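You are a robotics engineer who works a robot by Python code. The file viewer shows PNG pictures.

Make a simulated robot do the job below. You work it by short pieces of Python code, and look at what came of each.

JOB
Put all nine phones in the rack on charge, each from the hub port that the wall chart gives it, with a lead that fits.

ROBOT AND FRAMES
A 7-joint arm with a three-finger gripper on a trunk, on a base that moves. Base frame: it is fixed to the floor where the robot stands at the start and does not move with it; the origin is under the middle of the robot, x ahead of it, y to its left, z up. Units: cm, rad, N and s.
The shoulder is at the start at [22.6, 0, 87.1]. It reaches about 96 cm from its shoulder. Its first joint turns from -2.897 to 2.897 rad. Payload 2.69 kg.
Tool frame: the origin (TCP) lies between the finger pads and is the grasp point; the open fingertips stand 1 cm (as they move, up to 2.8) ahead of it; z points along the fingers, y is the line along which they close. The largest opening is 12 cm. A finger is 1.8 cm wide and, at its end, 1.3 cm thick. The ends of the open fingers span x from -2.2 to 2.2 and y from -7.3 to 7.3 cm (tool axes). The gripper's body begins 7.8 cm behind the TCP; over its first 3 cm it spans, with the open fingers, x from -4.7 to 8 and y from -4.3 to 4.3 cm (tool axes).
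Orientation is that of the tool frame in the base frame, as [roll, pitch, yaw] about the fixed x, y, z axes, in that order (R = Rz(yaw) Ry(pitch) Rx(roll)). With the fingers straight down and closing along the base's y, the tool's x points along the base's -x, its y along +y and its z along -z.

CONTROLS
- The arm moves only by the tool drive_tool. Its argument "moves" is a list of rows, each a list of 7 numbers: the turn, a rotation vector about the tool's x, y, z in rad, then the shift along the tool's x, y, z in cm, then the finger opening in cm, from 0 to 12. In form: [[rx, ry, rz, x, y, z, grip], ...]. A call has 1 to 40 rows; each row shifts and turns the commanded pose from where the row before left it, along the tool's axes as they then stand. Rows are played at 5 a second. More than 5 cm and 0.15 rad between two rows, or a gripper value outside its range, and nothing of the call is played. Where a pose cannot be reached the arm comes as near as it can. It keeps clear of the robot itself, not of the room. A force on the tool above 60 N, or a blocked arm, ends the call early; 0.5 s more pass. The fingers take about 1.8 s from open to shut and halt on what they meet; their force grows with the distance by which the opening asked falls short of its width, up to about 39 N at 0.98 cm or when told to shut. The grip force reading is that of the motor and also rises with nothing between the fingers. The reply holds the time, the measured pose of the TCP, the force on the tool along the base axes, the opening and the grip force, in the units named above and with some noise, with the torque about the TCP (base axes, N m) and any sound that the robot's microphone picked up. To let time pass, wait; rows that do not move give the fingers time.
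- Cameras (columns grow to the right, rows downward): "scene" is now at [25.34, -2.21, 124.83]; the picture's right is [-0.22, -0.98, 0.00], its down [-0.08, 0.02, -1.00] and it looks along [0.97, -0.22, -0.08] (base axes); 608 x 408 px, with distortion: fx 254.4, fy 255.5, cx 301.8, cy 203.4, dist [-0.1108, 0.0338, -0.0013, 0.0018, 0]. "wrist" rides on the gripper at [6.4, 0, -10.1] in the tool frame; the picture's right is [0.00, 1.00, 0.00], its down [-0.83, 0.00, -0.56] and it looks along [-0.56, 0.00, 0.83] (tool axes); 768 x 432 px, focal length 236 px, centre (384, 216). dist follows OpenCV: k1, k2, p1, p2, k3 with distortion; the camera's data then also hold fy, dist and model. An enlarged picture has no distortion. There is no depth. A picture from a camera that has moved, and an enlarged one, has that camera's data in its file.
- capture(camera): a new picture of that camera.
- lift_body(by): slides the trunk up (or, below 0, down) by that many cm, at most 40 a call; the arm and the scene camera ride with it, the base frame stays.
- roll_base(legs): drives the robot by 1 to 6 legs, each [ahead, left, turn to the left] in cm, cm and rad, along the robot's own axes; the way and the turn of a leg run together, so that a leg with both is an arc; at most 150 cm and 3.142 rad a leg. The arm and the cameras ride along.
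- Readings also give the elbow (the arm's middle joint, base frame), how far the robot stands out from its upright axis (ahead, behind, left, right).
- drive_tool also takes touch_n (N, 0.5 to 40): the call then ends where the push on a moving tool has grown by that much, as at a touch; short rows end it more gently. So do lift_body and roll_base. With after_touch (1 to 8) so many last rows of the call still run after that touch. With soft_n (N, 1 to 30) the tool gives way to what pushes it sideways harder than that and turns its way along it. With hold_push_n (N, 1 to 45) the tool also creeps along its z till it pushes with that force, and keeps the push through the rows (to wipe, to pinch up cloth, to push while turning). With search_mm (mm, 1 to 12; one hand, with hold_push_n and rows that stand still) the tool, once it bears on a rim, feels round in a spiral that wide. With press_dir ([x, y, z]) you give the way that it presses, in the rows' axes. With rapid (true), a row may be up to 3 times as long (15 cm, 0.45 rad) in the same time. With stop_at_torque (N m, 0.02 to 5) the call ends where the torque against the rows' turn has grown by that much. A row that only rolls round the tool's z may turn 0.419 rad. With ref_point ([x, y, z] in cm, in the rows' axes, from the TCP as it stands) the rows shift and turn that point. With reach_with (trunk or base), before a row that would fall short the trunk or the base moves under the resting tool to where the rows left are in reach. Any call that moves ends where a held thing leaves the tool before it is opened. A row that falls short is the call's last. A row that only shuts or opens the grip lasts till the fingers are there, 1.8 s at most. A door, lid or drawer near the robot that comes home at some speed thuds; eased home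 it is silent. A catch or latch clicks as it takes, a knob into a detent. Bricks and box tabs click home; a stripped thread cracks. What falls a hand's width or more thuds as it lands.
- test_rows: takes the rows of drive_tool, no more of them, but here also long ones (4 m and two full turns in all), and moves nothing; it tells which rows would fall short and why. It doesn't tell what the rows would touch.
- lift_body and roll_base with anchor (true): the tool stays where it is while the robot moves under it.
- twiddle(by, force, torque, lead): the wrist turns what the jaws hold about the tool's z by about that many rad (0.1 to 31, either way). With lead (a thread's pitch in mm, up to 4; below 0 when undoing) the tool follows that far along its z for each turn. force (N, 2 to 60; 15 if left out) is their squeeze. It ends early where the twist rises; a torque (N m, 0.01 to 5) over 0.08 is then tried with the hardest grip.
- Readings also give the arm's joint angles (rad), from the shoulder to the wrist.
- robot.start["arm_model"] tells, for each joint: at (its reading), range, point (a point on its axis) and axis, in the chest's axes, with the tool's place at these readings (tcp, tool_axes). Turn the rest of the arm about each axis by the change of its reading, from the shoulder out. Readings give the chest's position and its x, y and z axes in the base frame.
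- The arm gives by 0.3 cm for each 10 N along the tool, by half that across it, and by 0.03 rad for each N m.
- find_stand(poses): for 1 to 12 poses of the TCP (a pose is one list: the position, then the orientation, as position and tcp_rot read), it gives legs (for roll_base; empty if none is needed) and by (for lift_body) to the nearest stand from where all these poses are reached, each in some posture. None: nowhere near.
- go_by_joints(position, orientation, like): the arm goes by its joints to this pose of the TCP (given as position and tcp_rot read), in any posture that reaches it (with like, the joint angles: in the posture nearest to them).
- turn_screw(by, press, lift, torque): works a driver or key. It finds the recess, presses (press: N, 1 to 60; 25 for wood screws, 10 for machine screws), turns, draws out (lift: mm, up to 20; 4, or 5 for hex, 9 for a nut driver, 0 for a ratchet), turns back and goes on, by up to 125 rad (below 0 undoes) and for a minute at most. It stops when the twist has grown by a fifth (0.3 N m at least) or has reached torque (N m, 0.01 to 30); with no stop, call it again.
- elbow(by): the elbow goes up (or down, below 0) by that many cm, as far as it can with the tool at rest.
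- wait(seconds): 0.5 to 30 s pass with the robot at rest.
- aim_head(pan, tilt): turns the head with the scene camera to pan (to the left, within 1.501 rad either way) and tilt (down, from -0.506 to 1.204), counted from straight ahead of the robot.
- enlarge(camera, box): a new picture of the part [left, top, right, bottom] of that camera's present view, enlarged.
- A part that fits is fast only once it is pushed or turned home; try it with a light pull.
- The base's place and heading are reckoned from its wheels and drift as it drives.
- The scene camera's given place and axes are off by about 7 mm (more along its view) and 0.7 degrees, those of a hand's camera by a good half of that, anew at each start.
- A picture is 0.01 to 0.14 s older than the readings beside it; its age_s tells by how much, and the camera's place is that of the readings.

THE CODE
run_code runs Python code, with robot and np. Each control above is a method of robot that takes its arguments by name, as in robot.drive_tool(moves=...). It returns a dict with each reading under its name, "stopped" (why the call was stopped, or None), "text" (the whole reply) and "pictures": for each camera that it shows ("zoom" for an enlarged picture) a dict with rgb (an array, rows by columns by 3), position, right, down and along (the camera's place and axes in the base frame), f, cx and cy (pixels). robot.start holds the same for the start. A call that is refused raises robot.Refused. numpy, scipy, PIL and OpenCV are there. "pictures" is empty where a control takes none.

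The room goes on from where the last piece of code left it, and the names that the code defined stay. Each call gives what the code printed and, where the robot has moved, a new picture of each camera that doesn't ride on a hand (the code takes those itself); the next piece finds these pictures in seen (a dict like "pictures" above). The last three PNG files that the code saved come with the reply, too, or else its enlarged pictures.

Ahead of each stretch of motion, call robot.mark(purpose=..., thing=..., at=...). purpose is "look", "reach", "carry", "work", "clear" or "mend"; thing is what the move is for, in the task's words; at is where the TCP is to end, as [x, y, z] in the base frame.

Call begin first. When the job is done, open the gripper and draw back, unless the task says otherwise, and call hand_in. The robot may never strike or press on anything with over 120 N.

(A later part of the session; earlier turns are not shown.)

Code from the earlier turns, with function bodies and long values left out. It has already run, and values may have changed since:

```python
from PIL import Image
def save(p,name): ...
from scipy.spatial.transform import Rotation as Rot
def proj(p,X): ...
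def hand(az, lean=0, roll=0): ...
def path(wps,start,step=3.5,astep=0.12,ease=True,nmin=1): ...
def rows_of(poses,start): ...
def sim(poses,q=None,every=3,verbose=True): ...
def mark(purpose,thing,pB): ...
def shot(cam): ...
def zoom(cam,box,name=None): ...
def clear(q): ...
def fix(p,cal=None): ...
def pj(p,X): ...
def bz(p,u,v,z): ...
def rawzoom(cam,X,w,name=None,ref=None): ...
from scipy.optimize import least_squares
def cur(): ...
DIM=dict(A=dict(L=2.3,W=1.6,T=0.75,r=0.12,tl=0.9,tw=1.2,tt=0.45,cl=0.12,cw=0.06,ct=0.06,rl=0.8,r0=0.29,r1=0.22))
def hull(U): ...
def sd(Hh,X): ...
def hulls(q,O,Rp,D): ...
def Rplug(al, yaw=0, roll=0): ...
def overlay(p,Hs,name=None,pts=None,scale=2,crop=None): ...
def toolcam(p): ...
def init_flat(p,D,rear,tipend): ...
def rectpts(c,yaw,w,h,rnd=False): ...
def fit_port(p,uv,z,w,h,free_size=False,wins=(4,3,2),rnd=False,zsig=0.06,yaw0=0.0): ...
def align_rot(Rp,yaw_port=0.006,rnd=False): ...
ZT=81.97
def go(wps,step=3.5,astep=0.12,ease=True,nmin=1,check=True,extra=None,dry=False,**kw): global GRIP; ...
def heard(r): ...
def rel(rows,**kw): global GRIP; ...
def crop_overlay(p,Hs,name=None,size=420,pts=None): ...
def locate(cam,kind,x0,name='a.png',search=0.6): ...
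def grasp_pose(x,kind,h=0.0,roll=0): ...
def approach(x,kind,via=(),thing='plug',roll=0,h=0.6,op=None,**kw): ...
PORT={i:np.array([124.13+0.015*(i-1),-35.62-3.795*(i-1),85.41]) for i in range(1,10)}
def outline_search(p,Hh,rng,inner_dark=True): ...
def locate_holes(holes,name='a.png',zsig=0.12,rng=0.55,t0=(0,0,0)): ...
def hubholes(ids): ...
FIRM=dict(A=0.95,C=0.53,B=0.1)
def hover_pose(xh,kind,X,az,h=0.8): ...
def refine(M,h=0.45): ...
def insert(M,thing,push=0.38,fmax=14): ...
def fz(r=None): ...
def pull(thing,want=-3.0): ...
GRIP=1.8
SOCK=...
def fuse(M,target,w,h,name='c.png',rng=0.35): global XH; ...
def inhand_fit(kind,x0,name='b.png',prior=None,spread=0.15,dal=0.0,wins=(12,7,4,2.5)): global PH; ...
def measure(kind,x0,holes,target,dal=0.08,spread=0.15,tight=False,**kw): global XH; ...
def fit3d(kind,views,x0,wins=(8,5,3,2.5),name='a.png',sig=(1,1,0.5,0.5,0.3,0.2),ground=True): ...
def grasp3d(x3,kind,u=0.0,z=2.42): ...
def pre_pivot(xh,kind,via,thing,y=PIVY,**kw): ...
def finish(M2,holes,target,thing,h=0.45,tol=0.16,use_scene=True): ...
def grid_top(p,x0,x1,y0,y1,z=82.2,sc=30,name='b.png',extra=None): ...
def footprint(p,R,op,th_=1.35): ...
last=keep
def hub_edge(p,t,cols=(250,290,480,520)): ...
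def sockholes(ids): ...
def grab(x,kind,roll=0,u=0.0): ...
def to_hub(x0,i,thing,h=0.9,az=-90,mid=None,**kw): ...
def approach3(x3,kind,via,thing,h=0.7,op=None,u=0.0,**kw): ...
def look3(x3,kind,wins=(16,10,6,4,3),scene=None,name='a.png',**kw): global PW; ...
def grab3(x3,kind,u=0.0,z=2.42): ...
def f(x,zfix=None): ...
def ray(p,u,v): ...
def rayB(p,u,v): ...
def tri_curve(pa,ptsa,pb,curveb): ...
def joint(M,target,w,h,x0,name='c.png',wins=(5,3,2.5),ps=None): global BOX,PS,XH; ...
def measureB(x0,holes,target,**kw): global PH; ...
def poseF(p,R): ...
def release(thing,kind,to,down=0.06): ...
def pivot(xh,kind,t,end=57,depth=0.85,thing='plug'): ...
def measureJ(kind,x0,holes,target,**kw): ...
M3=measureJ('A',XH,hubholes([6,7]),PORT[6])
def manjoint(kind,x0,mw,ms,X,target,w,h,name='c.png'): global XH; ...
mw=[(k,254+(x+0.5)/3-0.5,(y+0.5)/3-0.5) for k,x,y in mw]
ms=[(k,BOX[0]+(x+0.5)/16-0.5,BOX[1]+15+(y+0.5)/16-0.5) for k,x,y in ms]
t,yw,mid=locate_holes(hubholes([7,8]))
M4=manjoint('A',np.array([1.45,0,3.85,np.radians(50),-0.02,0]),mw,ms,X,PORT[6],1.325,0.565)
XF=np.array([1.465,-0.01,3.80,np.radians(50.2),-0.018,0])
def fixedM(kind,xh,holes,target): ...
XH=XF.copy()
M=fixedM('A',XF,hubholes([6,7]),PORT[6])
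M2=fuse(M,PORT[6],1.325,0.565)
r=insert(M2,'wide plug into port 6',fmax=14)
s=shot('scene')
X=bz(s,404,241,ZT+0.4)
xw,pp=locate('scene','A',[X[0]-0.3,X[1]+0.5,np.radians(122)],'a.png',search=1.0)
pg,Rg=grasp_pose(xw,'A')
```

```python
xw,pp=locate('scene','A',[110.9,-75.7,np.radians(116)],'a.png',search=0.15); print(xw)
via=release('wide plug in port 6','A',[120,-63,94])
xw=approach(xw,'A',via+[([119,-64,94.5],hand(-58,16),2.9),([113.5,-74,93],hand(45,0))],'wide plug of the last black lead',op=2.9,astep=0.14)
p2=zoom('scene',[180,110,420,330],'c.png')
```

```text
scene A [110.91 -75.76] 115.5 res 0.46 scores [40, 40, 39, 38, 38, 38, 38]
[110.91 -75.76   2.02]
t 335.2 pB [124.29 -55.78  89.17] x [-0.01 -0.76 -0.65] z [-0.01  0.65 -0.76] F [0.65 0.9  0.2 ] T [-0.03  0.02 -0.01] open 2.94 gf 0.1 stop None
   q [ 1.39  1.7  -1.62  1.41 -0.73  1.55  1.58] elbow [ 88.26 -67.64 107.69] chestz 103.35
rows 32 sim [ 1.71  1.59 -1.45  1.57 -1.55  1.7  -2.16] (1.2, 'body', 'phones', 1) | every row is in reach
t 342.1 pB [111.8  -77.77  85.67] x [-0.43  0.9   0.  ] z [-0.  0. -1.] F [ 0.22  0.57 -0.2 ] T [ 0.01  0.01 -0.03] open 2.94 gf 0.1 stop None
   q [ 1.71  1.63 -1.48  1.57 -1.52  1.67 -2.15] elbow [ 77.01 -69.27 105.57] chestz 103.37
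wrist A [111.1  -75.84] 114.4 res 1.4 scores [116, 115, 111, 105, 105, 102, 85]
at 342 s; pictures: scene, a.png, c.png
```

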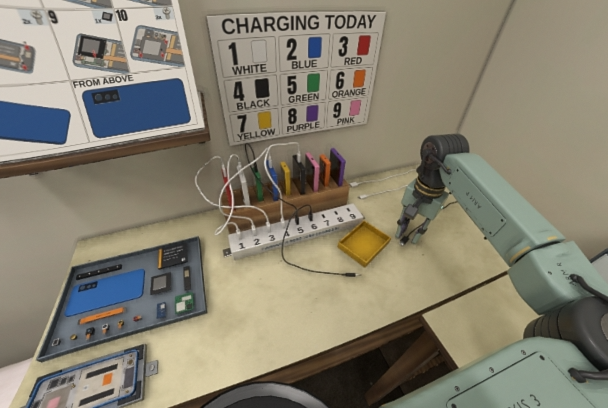

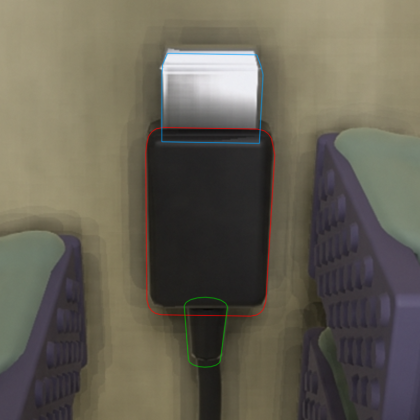

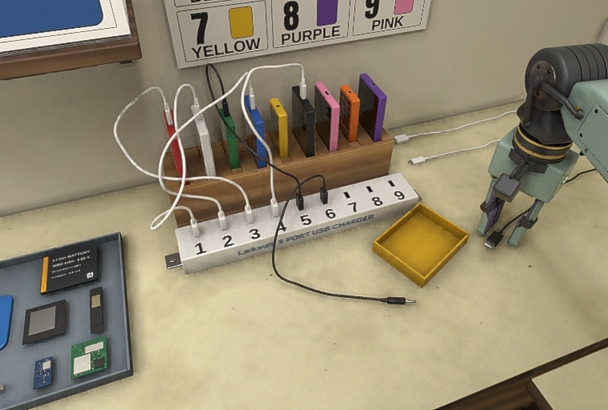

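```python
xw3=xw+[0.1*np.cos(xw[2]),0.1*np.sin(xw[2]),0]; XH1=grab(xw3,'A'); c_=toolcam(PH)['position']
XH=np.r_[XH1[:3]+(2.5-XH1[2])*(XH1[:3]-c_)/(XH1[2]-c_[2]),0,0,0]; XH[1]=0; print(XH)
assert 1.5<last['opening']<1.7 and 2.1<XH[0]<2.6
pre_pivot(XH,'A',[([111,-76.5,90.5],hand(108)),([109.5,-67,96],hand(65)),([112.5,-58.5,93.5],hand(12,9))],'wide plug to port 7',y=-57.3)
g1=zoom('wrist',[234,0,534,220],'a.png'); p2=zoom('scene',[240,130,500,330],'c.png')
for i in (7,8): print(i,pj(g1,PORT[i]-[0.66,0,0]))
t=hub_edge(g1,np.array([0,0,-0.1]),cols=(200,250,290,470)); print(t)
```

```text
grab corr [-0.23  0.15 -0.  ] 0.85 [-0. -0.  1.]
t 344.8 pB [112.01 -77.85  84.91] x [-0.42  0.91  0.  ] z [-0. -0. -1.] F [0.96 0.25 0.6 ] T [0.   0.02 0.03] open 1.6 gf 8.8 stop None
   q [ 1.71  1.62 -1.49  1.57 -1.52  1.66 -2.14] elbow [ 77.44 -69.26 105.37] chestz 103.37
in hand A [2.22 0.   2.98] [ 0.02 -0.31  0.66] res 0.3 [(134, 0.0), (130, 0.0), (109, -0.1)]
[2.35 0.   2.5  0.   0.   0.  ]
rows 21 sim [ 1.38  1.94 -1.69  1.78 -1.15  1.62  0.33] (1.6, 'body', 'phones', 20) | every row is in reach
t 349.5 pB [117.26 -57.45  87.49] x [ 0.97 -0.   -0.24] z [-0.24  0.   -0.97] F [ 0.4  -0.12 -0.5 ] T [ 0.01 -0.01 -0.04] open 1.63 gf 9.2 stop None
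   q [ 1.39  1.9  -1.66  1.77 -1.18  1.66  0.34] elbow [ 88.06 -66.19 114.56] chestz 103.22
7 [440.27  55.69]
8 [659.69  53.74]
edge X [120.4  120.4  120.42 120.43] expected 120.47
[ 0.   0.  -0.1]
at 349 s; pictures: scene, b.png, a.png, c.png
```

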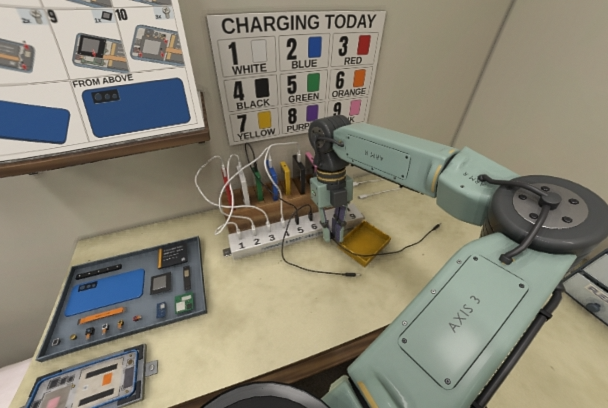

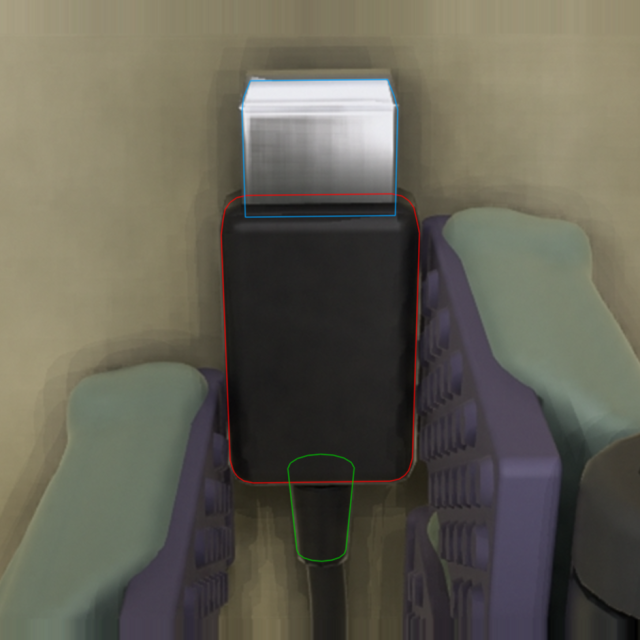

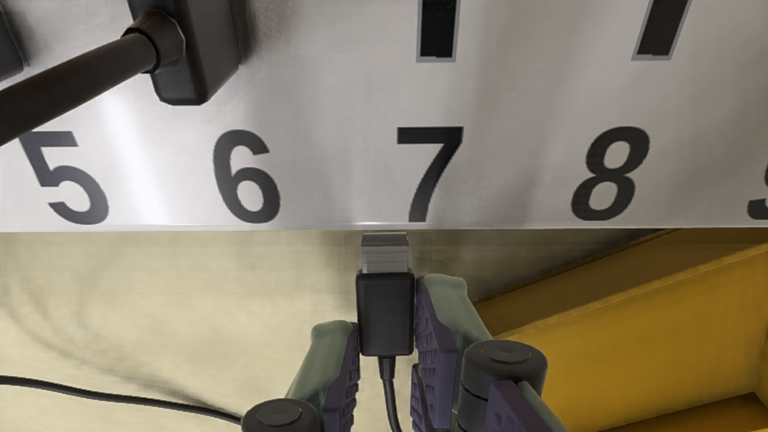

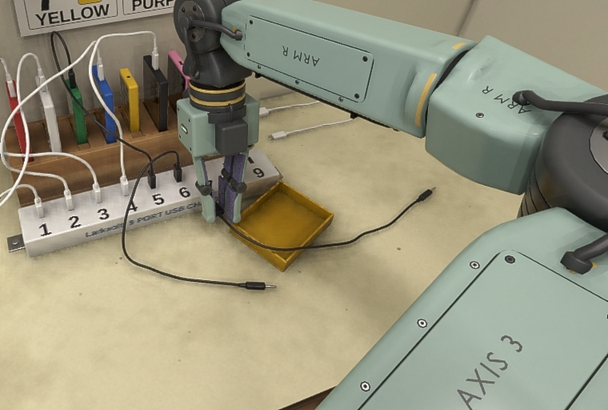

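```python
t=np.array([0.0,0,-0.08])
x0=pivot(XH,'A',t,end=60,thing='wide plug')
to_hub(x0,7,'wide plug to port 7',h=1.0,mid=[([120.8,-59.2,92.8],hand(-52,13))])
M=measure('A',x0,hubholes([7,8]),PORT[7]); print(x0); M2=fuse(M,PORT[7],1.325,0.565,rng=0.5)
```

```text
t 351.7 pB [118.86 -57.51  89.37] x [ 1.   -0.   -0.04] z [-0.04  0.   -1.  ] F [-2.41  0.84 -0.4 ] T [0.02 0.12 0.  ] open 1.59 gf 9.5 stop None
   q [ 1.49  1.91 -1.57  1.87 -1.23  1.51  0.36] elbow [ 84.91 -66.75 115.07] chestz 103.22
rows 17 sim [ 1.38  1.89 -1.72  1.39 -0.71  1.52  1.49] (1.5, 'body', 'phones', 15) | every row is in reach
t 355.6 pB [124.38 -59.07  91.5 ] x [-0.   -0.87 -0.5 ] z [-0.    0.5  -0.87] F [ 0.84 -0.15 -1.3 ] T [-0.03  0.01  0.  ] open 1.59 gf 22.8 stop None
   q [ 1.39  1.83 -1.66  1.4  -0.77  1.54  1.54] elbow [ 88.3  -66.9  112.53] chestz 103.45
in hand A [ 1.16 -0.02  4.25] [65.72 -1.06 -0.26] res 0.49 [(118, 65.7), (117, 65.7), (117, 65.7), (116, 65.7), (116, 65.7), (116, 65.7)]
holes offset [ 0.15  0.22 -0.14] yaw -0.09 size 0.002 res 0.09 each [array([0.15, 0.07]), array([0.15, 0.14])]
tip->hole [-0.03 -0.31 -1.08] turn [-5.64  0.96  0.13]
[1.38 0.   4.08 1.05 0.   0.  ]
depth shift -0.11 [(-0.46, 0.1), (-0.44, 0.101), (-0.42, 0.101), (-0.11, 0.135), (0.2, 0.063), (0.39, 0.067)] scene hole-map [-0.   -0.01  0.  ] tip->hole [-0.03 -0.23 -1.15]
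at 356 s; pictures: scene, b.png, a.png, c.png
```

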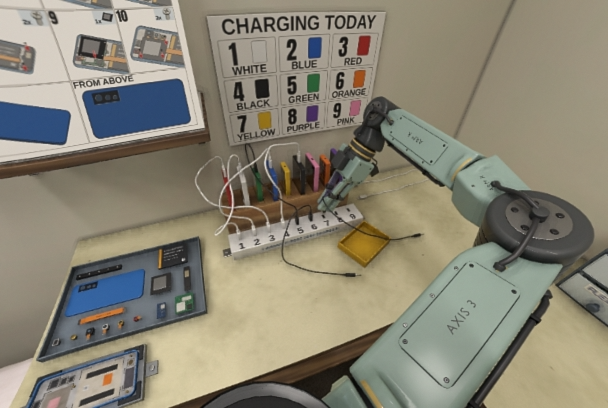

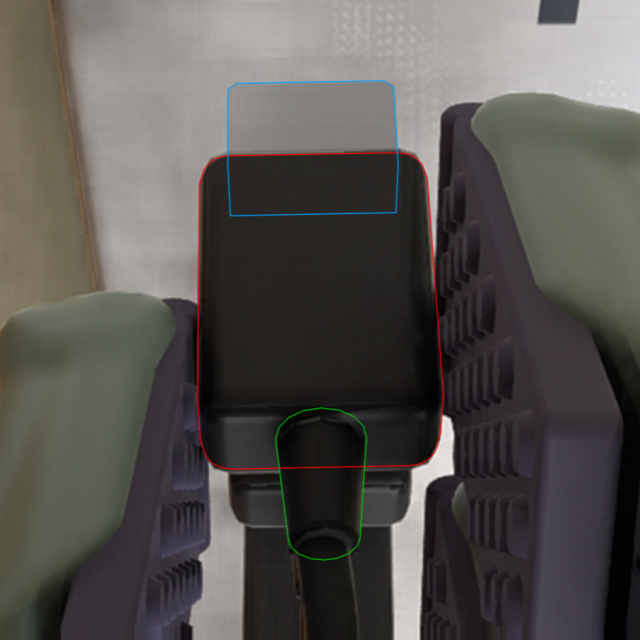

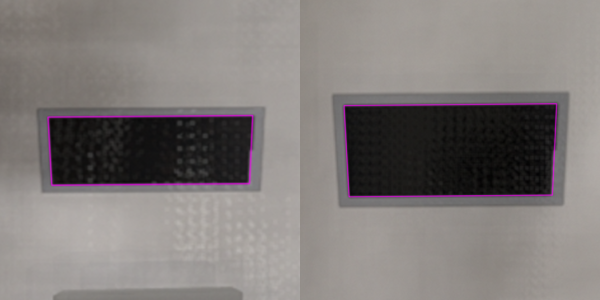

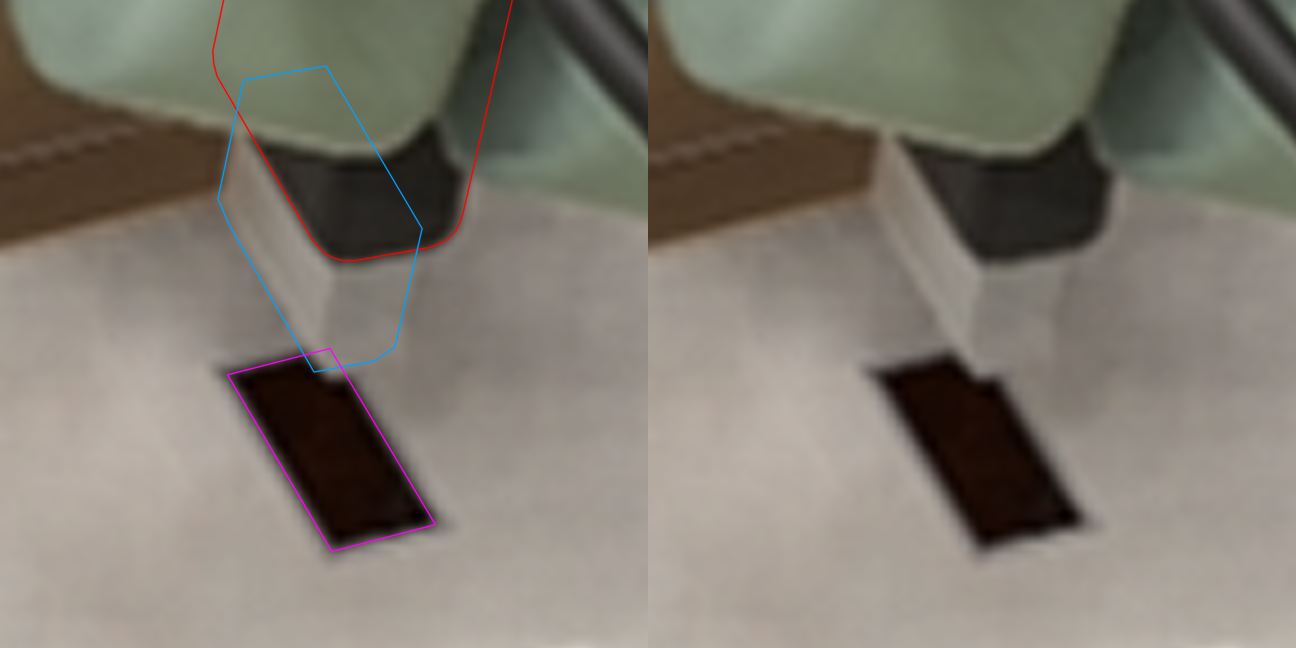

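```python
M2['Rw']=Rot.from_rotvec(Rot.from_matrix(M2['Rw']).as_rotvec()*[0.88,1,1]).as_matrix()
mark('work','press the wide plug into port 7',cur()[0]+M2['X']-M2['tip']-[0,0,0.9])
M5,ok=finish(M2,hubholes([7,8]),PORT[7],'wide plug into port 7'); print(ok,last.get('mean force'))
p2=zoom('scene',[240,130,500,330],'a.png')
```

```text
t 356.4 pB [124.33 -59.04  90.92] x [-0.   -0.91 -0.42] z [-0.02  0.42 -0.91] F [ 0.14 -0.55  0.1 ] T [-0.02  0.01  0.02] open 1.59 gf 23.4 stop None
   q [ 1.38  1.87 -1.68  1.44 -0.82  1.51  1.57] elbow [ 88.65 -66.19 113.45] chestz 103.45
in hand A [ 1.16 -0.02  4.25] [65.43 -1.08 -0.33] res 0.47 [(127, 65.4)]
holes offset [ 0.07  0.11 -0.06] yaw 0.2 size 0.002 res 0.11 each [array([0.05, 0.03]), array([0.09, 0.07])]
tip->hole [ 0.    0.02 -0.33] turn [-0.44  0.24 -0.22]
depth shift -0.09 [(-0.19, 0.159), (-0.17, 0.159), (0.13, 0.105), (0.24, 0.107)] scene hole-map [-0.01  0.02 -0.  ] tip->hole [ 0.    0.08 -0.4 ]
final [ 0.    0.06 -0.38]
t 358.8 pB [124.25 -58.73  89.89] x [-0.   -0.91 -0.42] z [-0.01  0.42 -0.91] F [ 2.01 -0.73 10.  ] T [ 0.04 -0.08 -0.02] open 1.59 gf 22.8 stop None
   q [ 1.38  1.85 -1.69  1.45 -0.84  1.49  1.57] elbow [ 88.4  -66.47 112.98] chestz 103.46
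False None
at 359 s; pictures: scene, b.png, c.png, a.png
```

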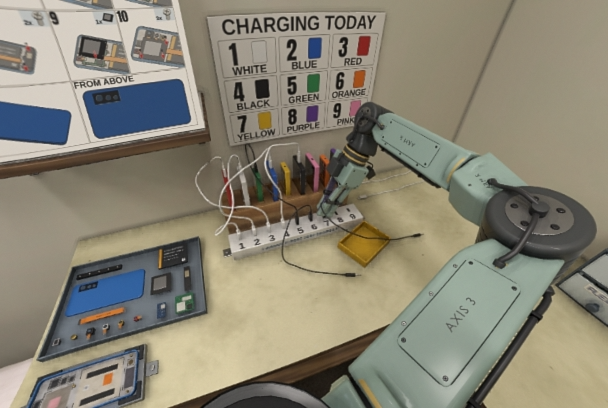

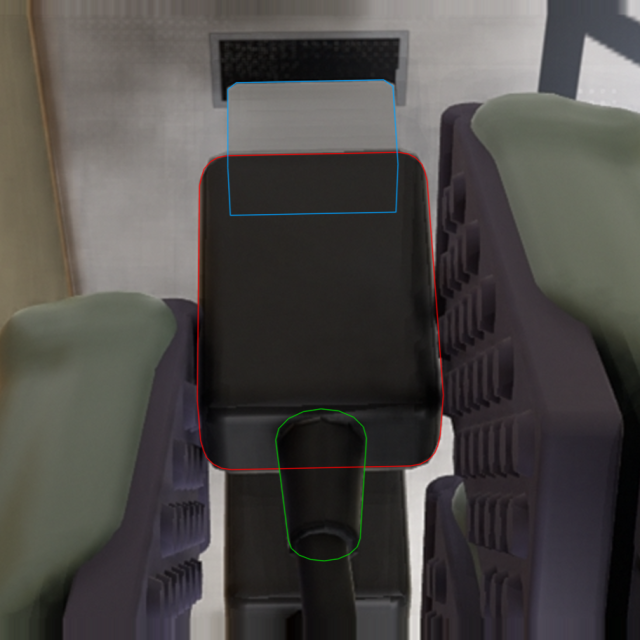

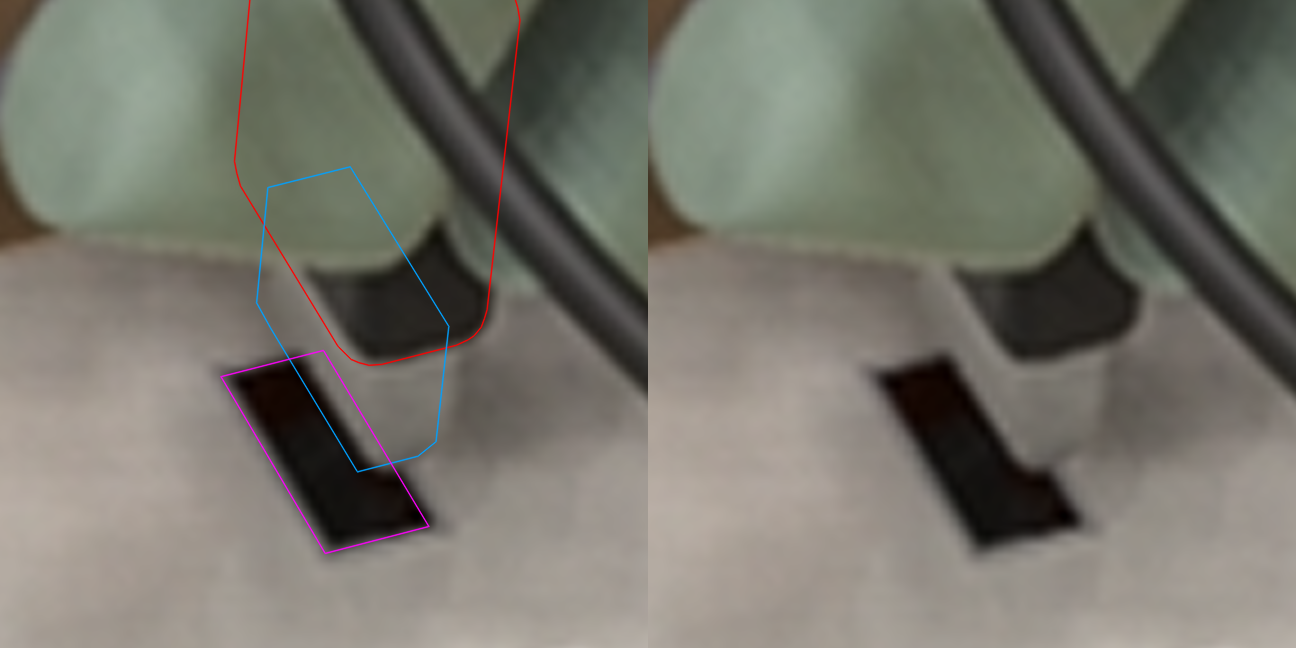

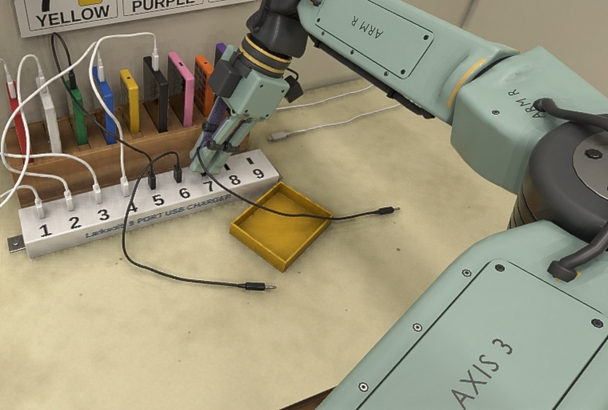

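```python
print(last['text'][:420])
zoom('wrist',[320,105,448,177],'a.png'); xh=inhand_fit('A',XH,spread=0,wins=(4,3),prior=[0.1,0.03,0.1,0.03,0.01,0.01])
pz=rawzoom('scene',PORT[7]+[0,0,0.5],100); u=pj(pz,PORT[7]+[0,0,0.5]); b=(int(u[0]-36),int(u[1]-40),int(u[0]+36),int(u[1]+32)); Image.fromarray(overlay(pz,{},scale=9,crop=b)).save('c.png')
```

```text
time: 358.8
position: [136.93, 12.65, 89.7]
tcp_rot: [3.133, 0.438, -1.04]
wrist_force: [2.1, 0.4, 10.0]
torque: [0.08, -0.05, -0.02]
opening: 1.59
grip_force: 22.8
joint angles: [1.384, 1.854, -1.693, 1.454, -0.836, 1.491, 1.567]
elbow: [109.94, -12.11, 112.98]
joints allow a turn about the tool's z of: [1.396, -4.712]
trunk travel left (down, up): [-61.0, 0.3]
robot x, y, heading: [65.29, 0.77, 0.528]
stands out: [
in hand A [ 1.14 -0.02  4.34] [63.72 -1.16 -0.46] res 0.4 [(128, 63.7)]
at 359 s; pictures: a.png, b.png, c.png
```

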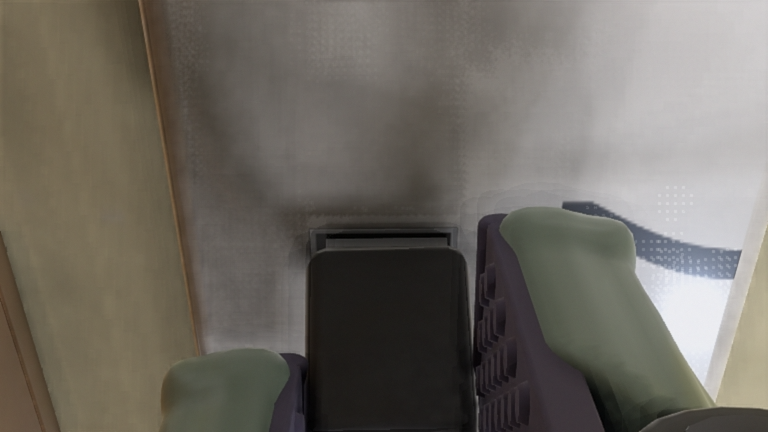

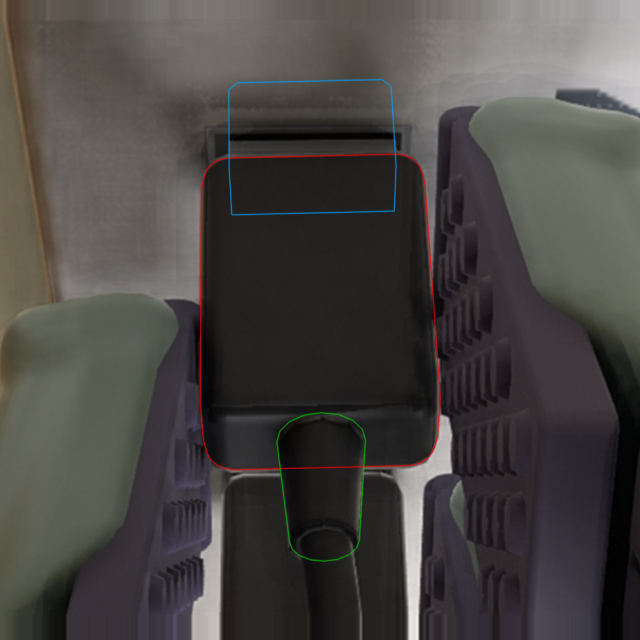

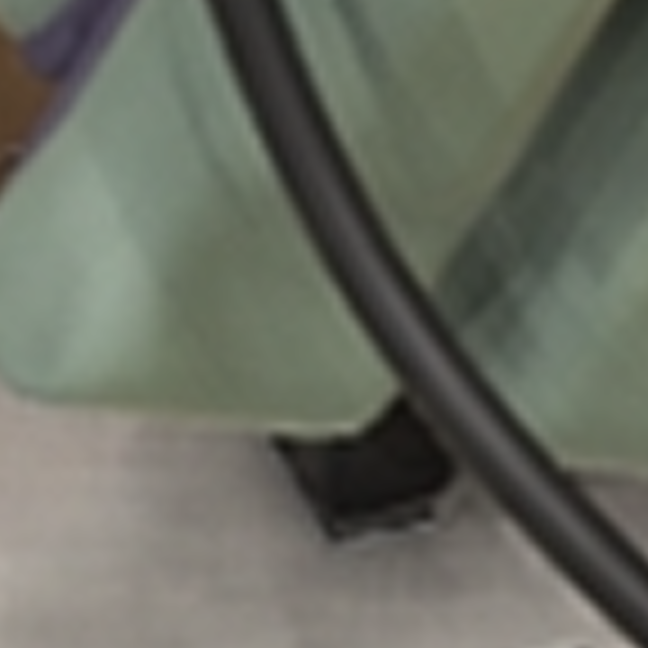

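```python
P0,R0=cur(); mark('work','press the wide plug home in port 7',P0-[0,0,0.25])
r=rel([[0,0,0,*(R0.T@np.array([0.02,0,-0.1])),GRIP]]*3,touch_n=8)
if heard(r): pull('wide plug',-4.5); print(last.get('mean force'))
zoom('wrist',[320,105,448,177],'a.png');
```

```text
t 359.6 pB [124.32 -58.88  89.58] x [ 0.   -0.91 -0.42] z [-0.01  0.42 -0.91] F [ 0.76 -0.1  13.8 ] T [0.06 0.04 0.01] open 1.59 gf 22.5 stop None
   q [ 1.38  1.85 -1.7   1.45 -0.84  1.49  1.57] elbow [ 88.61 -66.74 112.71] chestz 103.39
   ['heard: snap']
   ['heard: snap']
t 360.5 pB [124.27 -58.91  89.64] x [-0.   -0.91 -0.42] z [-0.02  0.42 -0.91] F [-0.07  0.86 -0.9 ] T [0.01 0.03 0.02] open 1.59 gf 22.7 stop None
   q [ 1.38  1.85 -1.7   1.45 -0.84  1.49  1.57] elbow [ 88.61 -66.74 112.71] chestz 103.36
[0.19, 0.63, 0.21]
at 361 s; pictures: scene, a.png
```

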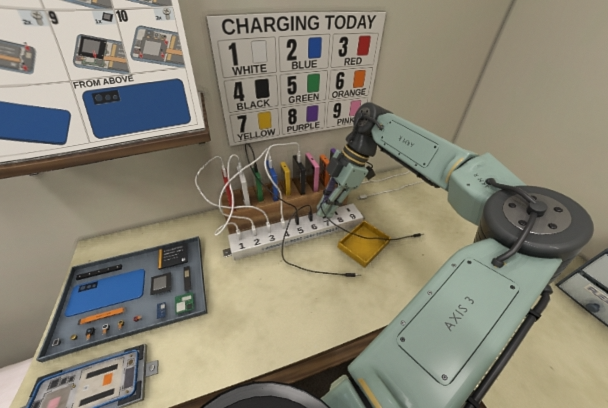

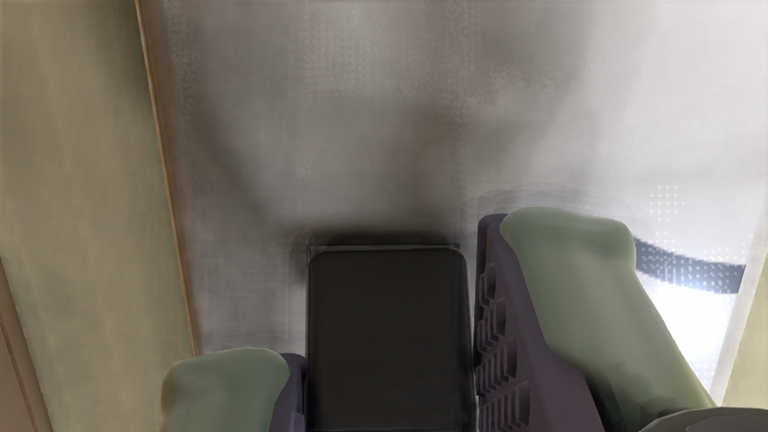

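```python
pull('wide plug',-4.0); print(last.get('mean force')); zoom('wrist',[320,105,448,177],'b.png')
s=shot('scene'); X=bz(s,417,235,ZT+0.4); print(X)
p=rawzoom('scene',X+[0,2,0],100,'a.png',ref=s)
```

```text
t 361.4 pB [124.27 -58.91  89.64] x [-0.   -0.91 -0.42] z [-0.01  0.42 -0.91] F [ 0.5   0.05 -2.7 ] T [ 0.04 -0.03  0.  ] open 1.59 gf 22.7 stop None
   q [ 1.38  1.85 -1.7   1.45 -0.84  1.49  1.57] elbow [ 88.49 -66.74 112.84] chestz 103.37
[1.56, 0.14, -2.9]
[111.7  -81.22  82.37]
at 361 s; pictures: scene, b.png, a.png
```

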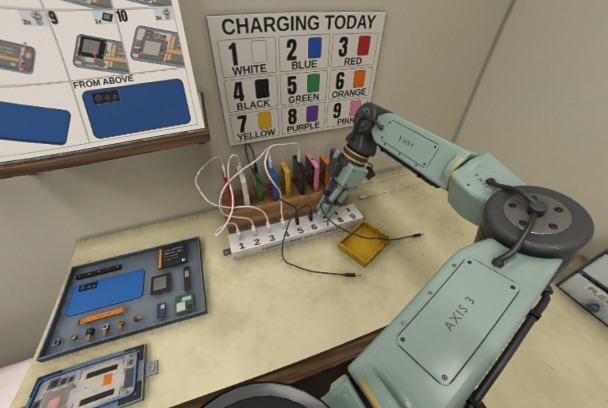

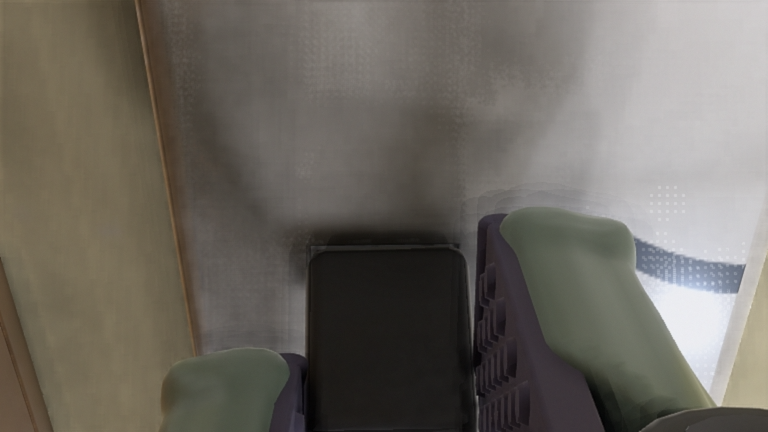

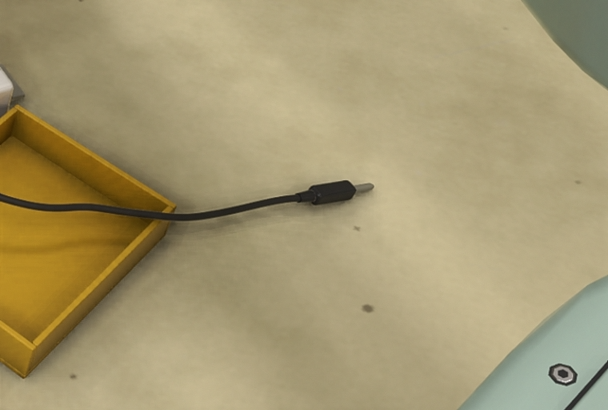

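```python
x0=init_flat(p,DIM['B'],(298,197),(373,186)); xw,pp=locate('scene','B',x0,'a.png',search=0.4)
x3=fit3d('B',[(pp,np.zeros(3))],[xw[0],xw[1],ZT+0.42,xw[2]+0.08,0.15,0],name='c.png'); print(grasp3d(x3,'B')[0])
assert -125<np.degrees(x3[3])<-75
via=release('wide plug in port 7','A',[122,-66,96])
approach3(x3,'B',via+[([122,-66,96],hand(-92,15),2.4),([114.5,-76.5,93],hand(np.degrees(x3[3]),3))],'barrel plug of the port 7 lead',astep=0.135)
x3b=look3(x3,'B'); Image.fromarray(np.clip(PW['rgb'][:,284:484].astype(float)**0.7*7,0,255).astype(np.uint8)).resize((500,1080),Image.LANCZOS).save('b.png')
```

```text
scene B [111.5  -82.22] -98.6 res 0.22 scores [43, 43, 43, 43, 43, 43, 43]
3d [111.51 -82.16  82.36] [-91.13  10.43  -0.82] 0.11
[111.56 -79.82  85.14]
t 362.2 pB [124.29 -58.82  89.66] x [-0.   -0.91 -0.42] z [-0.01  0.42 -0.91] F [ 0.81 -0.01  0.8 ] T [ 0.   -0.01 -0.01] open 2.91 gf 0.0 stop None
   q [ 1.38  1.85 -1.7   1.45 -0.84  1.49  1.57] elbow [ 88.49 -66.74 112.84] chestz 103.37
rows 12 sim [ 1.68  1.92 -1.8   1.51 -1.2   1.38  1.32] (1.3, 'body', 'phones', 0) | every row is in reach
t 365.0 pB [111.36 -79.69  86.  ] x [-0.02 -1.   -0.  ] z [-0.  0. -1.] F [-0.85 -0.66  0.  ] T [-0.03 -0.01  0.  ] open 2.39 gf 0.0 stop None
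   q [ 1.71  1.83 -1.69  1.51 -1.3   1.47  1.36] elbow [ 77.58 -67.82 112.09] chestz 103.18
3d [111.6  -81.91  82.3 ] [-92.1    1.75  -1.05] 0.51
in tool [ 2.22 -0.29  3.69] pinch [ 0.25 -0.32  3.63]
at 365 s; pictures: scene, c.png, a.png, b.png
```

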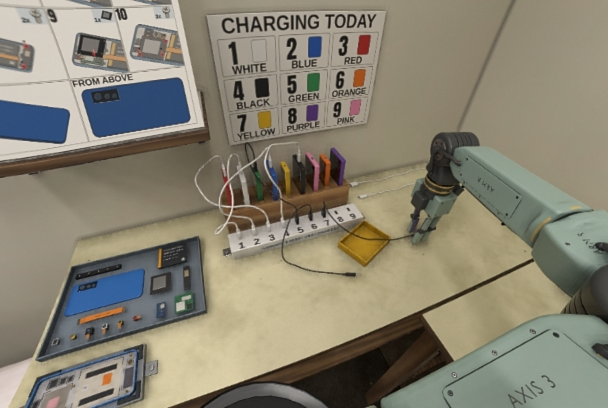

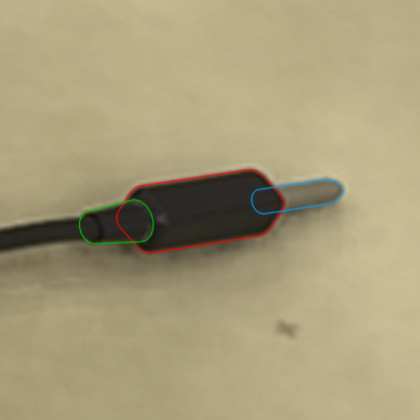

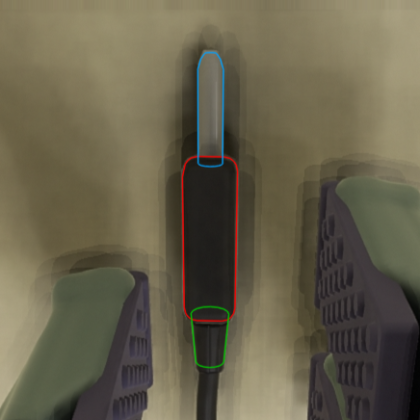

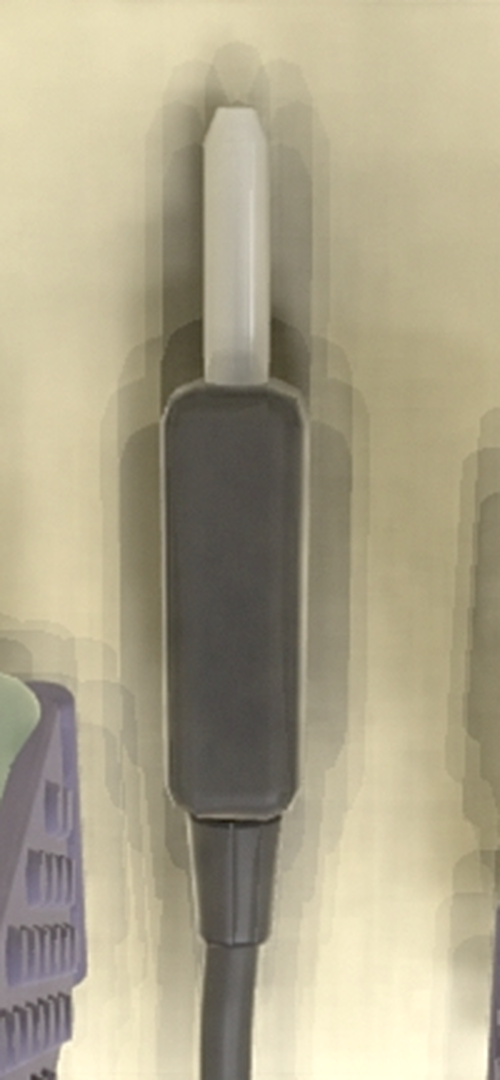

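```python
x3c=fit3d('B',[(PW,np.zeros(3))],[111.6,-81.95,82.37,x3b[3],np.radians(9.1),0],wins=(5,3),sig=(1,1,0.01,0.5,0.0005,0.01),ground=False)
xe=grab3(x3c,'B',z=2.38)
XH1=inhand_fit('B',xe,dal=0.06,prior=[0.3,0.06,0.1,0.05,0.03,0.02])
Image.fromarray(np.clip(PH['rgb'][:,324:444].astype(float)**0.7*7,0,255).astype(np.uint8)).resize((420,1512),Image.LANCZOS).save('c.png')
```

```text
3d [111.6  -81.88  82.09] [-92.05   9.1   -0.98] 0.5
corr [-0.16 -0.32  1.13] [0.   0.   0.77]
t 366.8 pB [111.75 -79.56  84.95] x [-0.03 -1.   -0.  ] z [ 0.  0. -1.] F [ 0.7  -0.18  0.5 ] T [ 0.03  0.01 -0.02] open 0.84 gf 9.4 stop None
   q [ 1.7   1.82 -1.7   1.51 -1.31  1.46  1.38] elbow [ 77.61 -68.11 111.72] chestz 103.18
expected [2.35 0.   2.78 0.16 0.   0.  ]
in hand B [2.4  0.01 2.85] [ 6.6  -0.05 -2.1 ] res 0.44 [(112, 6.6), (110, 7.2), (108, 7.7), (107, 5.4), (106, 6.9), (106, 7.6)]
at 367 s; pictures: scene, a.png, b.png, c.png
```

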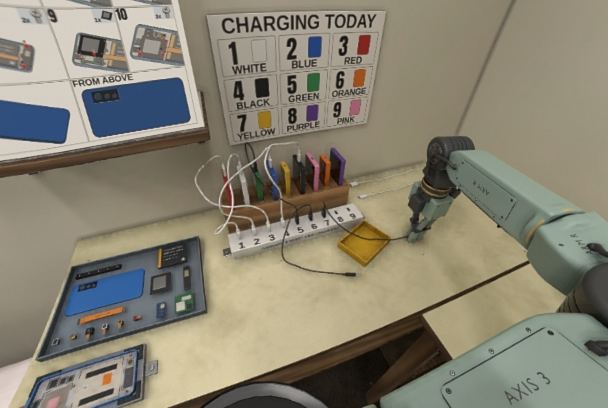

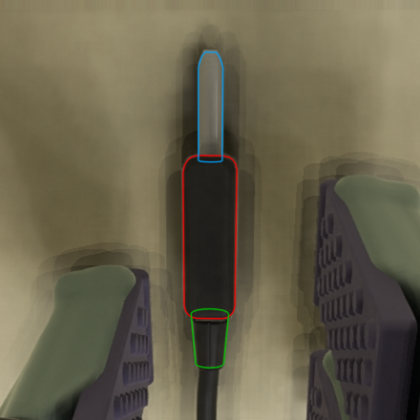

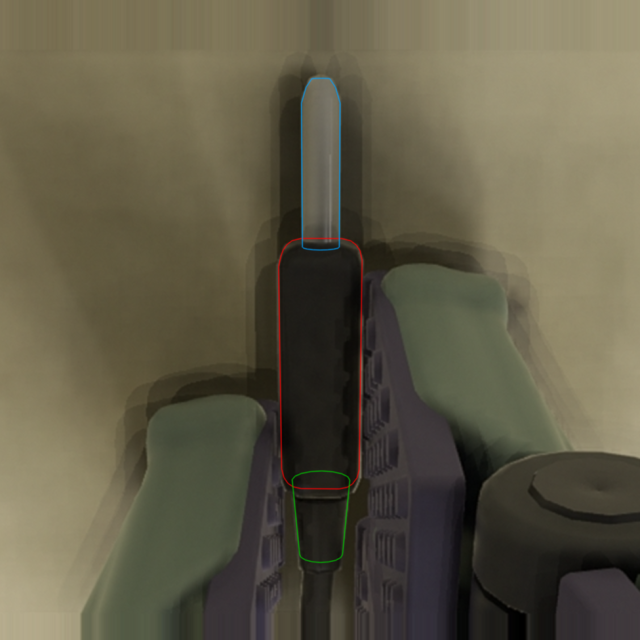

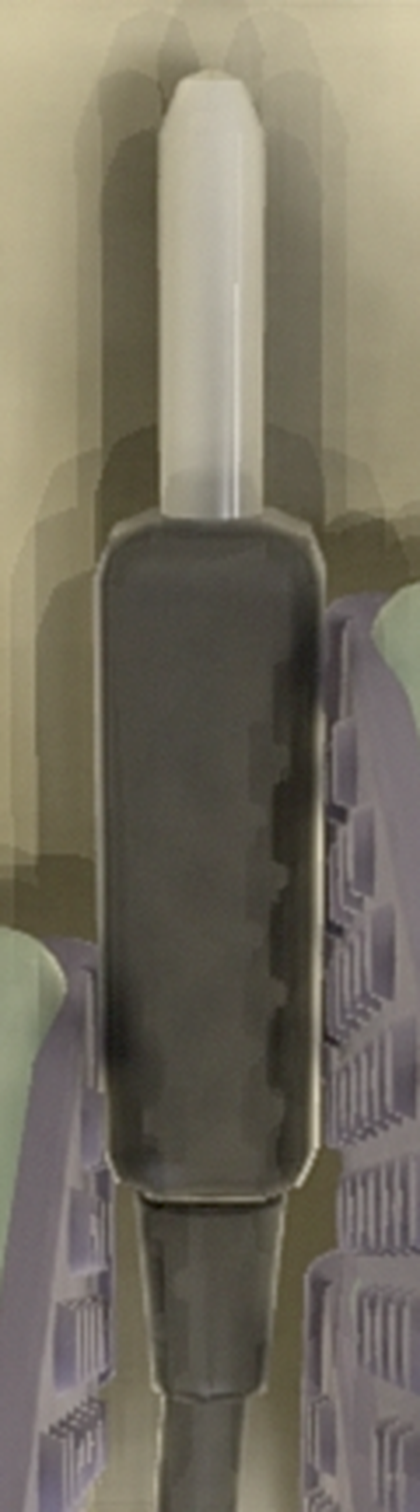

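```python
XH=np.array([2.46,0.0,2.6,np.radians(9),0,0]); xq=np.array([1.3,0,4.15,np.radians(66),0,0])
P0,R0=cur()
for az in (-135,-145,-150,-155,-160):
    p,R=hover_pose(xq,'B',SOCK[5],az,1.1)
    W=[(np.array([112,-60,93.]),hand(-30),.5),(np.array([118.5,-57,90.]),hand(0),.5),(np.array([119.,-57,98]),hand(-60,10),.5),(np.array([123,-56,105.]),R,.5),(p,R,.5),(p-[0,0,2.6],R,.5)]
    ps=path(W,(P0,R0,.5),6,0.25,False); q,wst=sim(ps[-30:],verbose=False); print(az,p,q,clear(q),robot.test_rows(moves=rows_of(ps,(P0,R0)))['text'][:160])
```

```text
-135 [133.4  -51.14 103.93] [ 1.29  2.12 -1.64  1.51 -0.77  1.2   2.5 ] (4.2, 'body', 'wall') every row is in reach
-145 [133.34 -51.08 103.93] [ 1.32  2.13 -1.61  1.58 -0.84  1.15  2.72] (4.9, 'body', 'wall') every row is in reach
-150 [133.32 -51.04 103.93] [ 1.33  2.13 -1.59  1.61 -0.89  1.13  2.84] (5.2, 'body', 'wall') every row is in reach
-155 [133.3  -51.   103.93] [ 1.34  2.14 -1.58  1.64 -0.93  1.12  2.96] (5.5, 'body', 'wall') would fall short: row 19, 20 (row 19: the arm would meet the robot's body; short by 3.7 cm and 0.0 rad; another posture of the arm reaches the last pose; with r
-160 [133.28 -50.96 103.93] [ 1.34  2.16 -1.62  1.66 -0.91  1.06  3.  ] (5.6, 'body', 'wall') would fall short: row 19, 20, 21 (row 19: the arm would meet the robot's body; short by 1.7 cm and 0.07 rad; another posture of the arm reaches the last pose; w
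at 367 s; pictures: scene
```

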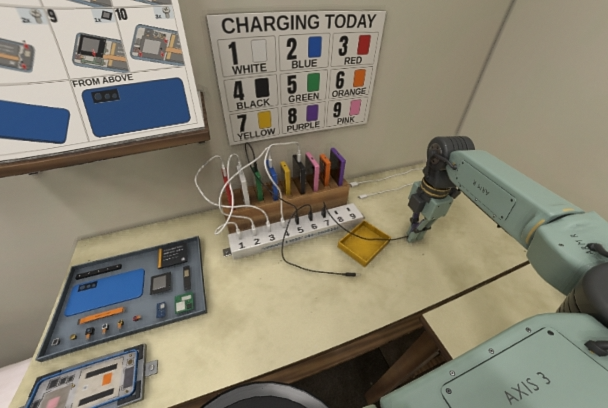

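```python
pre_pivot(XH,'B',[([111.5,-77.5,90],hand(-88)),([110.5,-66,94],hand(-52,2)),([113,-58,92],hand(-14,6))],'barrel plug to the yellow phone',y=-57.0)
g1=zoom('wrist',[234,0,534,220],'b.png'); p2=zoom('scene',[220,120,460,320],'a.png')
for i in (8,): print(i,pj(g1,PORT[i]-[0.66,0,0]))
t=hub_edge(g1,np.array([0,0,-0.1]),cols=(150,200,280,470)); print(t)
```

```text
rows 18 sim [ 1.46  1.81 -1.54  1.87 -1.27  1.68  0.39] (3.0, 'body', 'phones', 17) | every row is in reach
t 370.8 pB [116.7  -57.24  87.68] x [ 0.99 -0.   -0.16] z [-0.16  0.   -0.99] F [ 0.1   0.17 -0.8 ] T [-0.02 -0.01 -0.01] open 0.8 gf 9.8 stop None
   q [ 1.46  1.8  -1.55  1.86 -1.28  1.68  0.39] elbow [ 85.93 -67.46 111.66] chestz 103.39
8 [662.34  20.05]
edge X [120.35 120.37 120.91 120.39] expected 120.47
[-0.03  0.   -0.1 ]
at 371 s; pictures: scene, b.png, a.png
```

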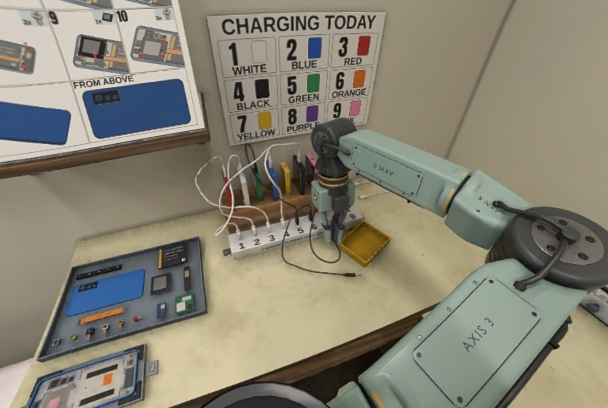

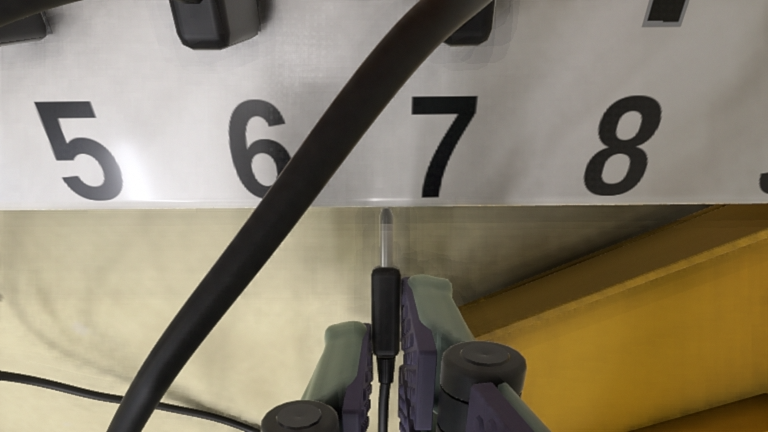

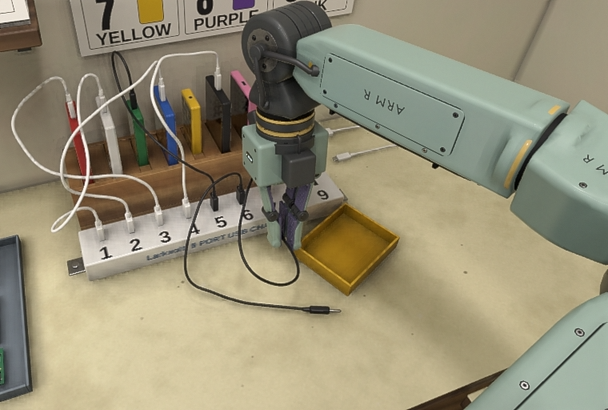

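```python
x0=pivot(XH,'B',np.array([-0.04,0,-0.1]),end=65,thing='barrel plug'); print(x0)
x0=np.array([1.31,0,4.15,np.radians(66.5),0,0]); p,R=hover_pose(x0,'B',SOCK[5],-148,1.1); P0,R0=cur(); mark('carry','barrel plug to the yellow phone',p)
go([(P0+[-0.3,0,1.8],R0),([118.8,-57.5,98.5],hand(-55,10)),([121.5,-56.5,104.5],hand(-120,20),FIRM['B']),([125.5,-54.5,105.3],R)],astep=0.14)
w=shot('wrist'); save(w,'a.png'); p2=zoom('scene',[200,100,420,300],'b.png')
```

```text
t 373.1 pB [118.72 -57.12  89.77] x [ 1.   -0.   -0.04] z [-0.04 -0.   -1.  ] F [-3.26 -0.39 -0.1 ] T [0.   0.13 0.  ] open 0.8 gf 10.3 stop None
   q [ 1.49  1.8  -1.49  1.87 -1.31  1.62  0.4 ] elbow [ 85.44 -67.42 112.25] chestz 103.39
[1.3  0.   4.07 1.13 0.   0.  ]
rows 22 sim [ 1.59  2.16 -1.44  1.72 -0.8   1.22  2.73] (4.7, 'body', 'phones', 0) | every row is in reach
t 377.9 pB [125.59 -54.51 105.25] x [-0.78 -0.49 -0.4 ] z [ 0.34  0.21 -0.92] F [0.2  0.34 0.  ] T [-0.01  0.01  0.01] open 0.8 gf 39.1 stop None
   q [ 1.54  1.96 -1.28  1.72 -1.03  1.38  2.87] elbow [ 83.15 -65.89 118.14] chestz 103.35
at 378 s; pictures: scene, a.png, b.png
```

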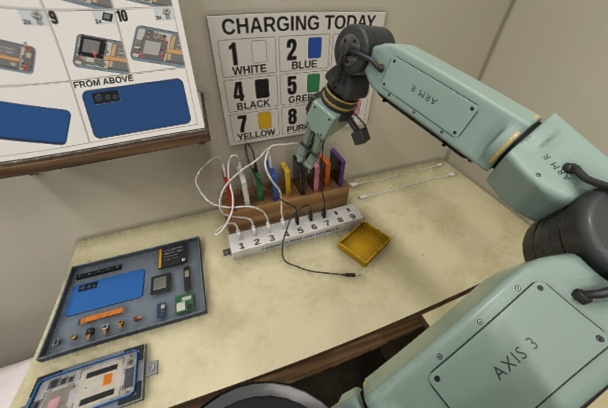

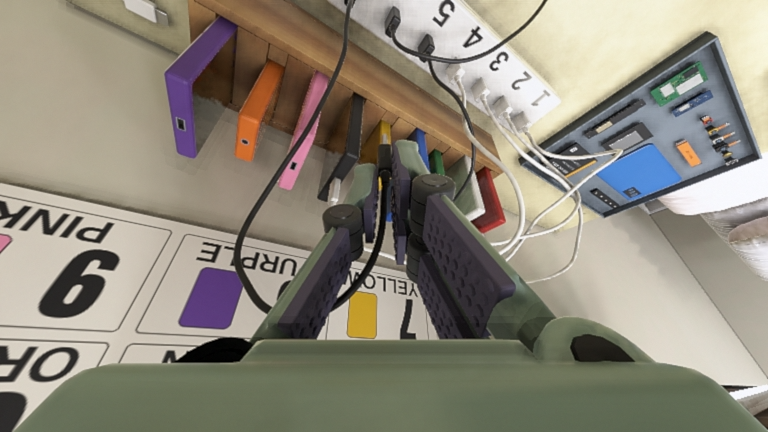

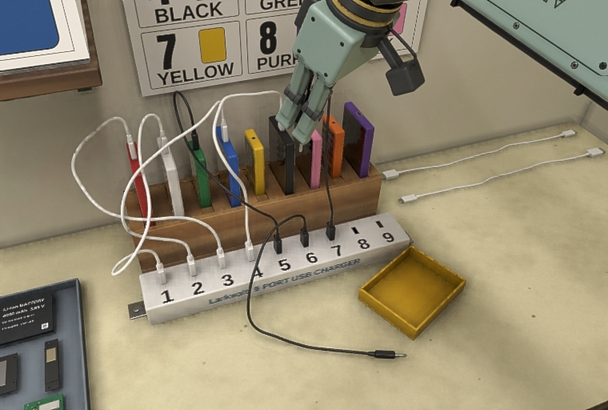

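```python
go([([129.8,-52.2,104.9],R),(p,R)],step=2.2)
w=shot('wrist'); M2=measureJ('B',x0,sockholes([5]),SOCK[5]); save(w,'b.png')
```

```text
rows 6 sim [ 1.29  1.97 -1.39  1.55 -1.07  1.35  2.9 ] (5.0, 'body', 'wall', 5) | every row is in reach
t 379.4 pB [133.36 -51.07 103.82] x [-0.78 -0.49 -0.4 ] z [ 0.34  0.21 -0.92] F [ 0.24 -0.38 -0.4 ] T [-0.01 -0.01  0.01] open 0.8 gf 38.8 stop None
   q [ 1.3   1.97 -1.4   1.55 -1.07  1.34  2.9 ] elbow [ 90.7  -63.79 117.9 ] chestz 103.34
in hand B [1.29 0.   4.44] [64.16 -0.2   0.02] res 0.55 [(87, 64.2)]
holes offset [0.19 0.18 0.  ] yaw 0.0 size 0.0 res 0.31 each [array([0.19, 0.17])]
  joint 133 [1.3  0.01 4.27] [72.35 -0.24 -2.13] [0.01 0.03]
  joint 86 [1.48 0.   3.86] [64.48 -0.56 -3.13] [0.02 0.03]
  joint 131 [1.3  0.01 4.25] [72.82 -0.24 -2.84] [0.01 0.03]
scene hole-map [ 0.04 -0.04 -0.  ] tip->hole [ 0.02  0.14 -0.88] turn [-2.61  5.15  0.  ]
at 379 s; pictures: scene, a.png, c.png, b.png
```

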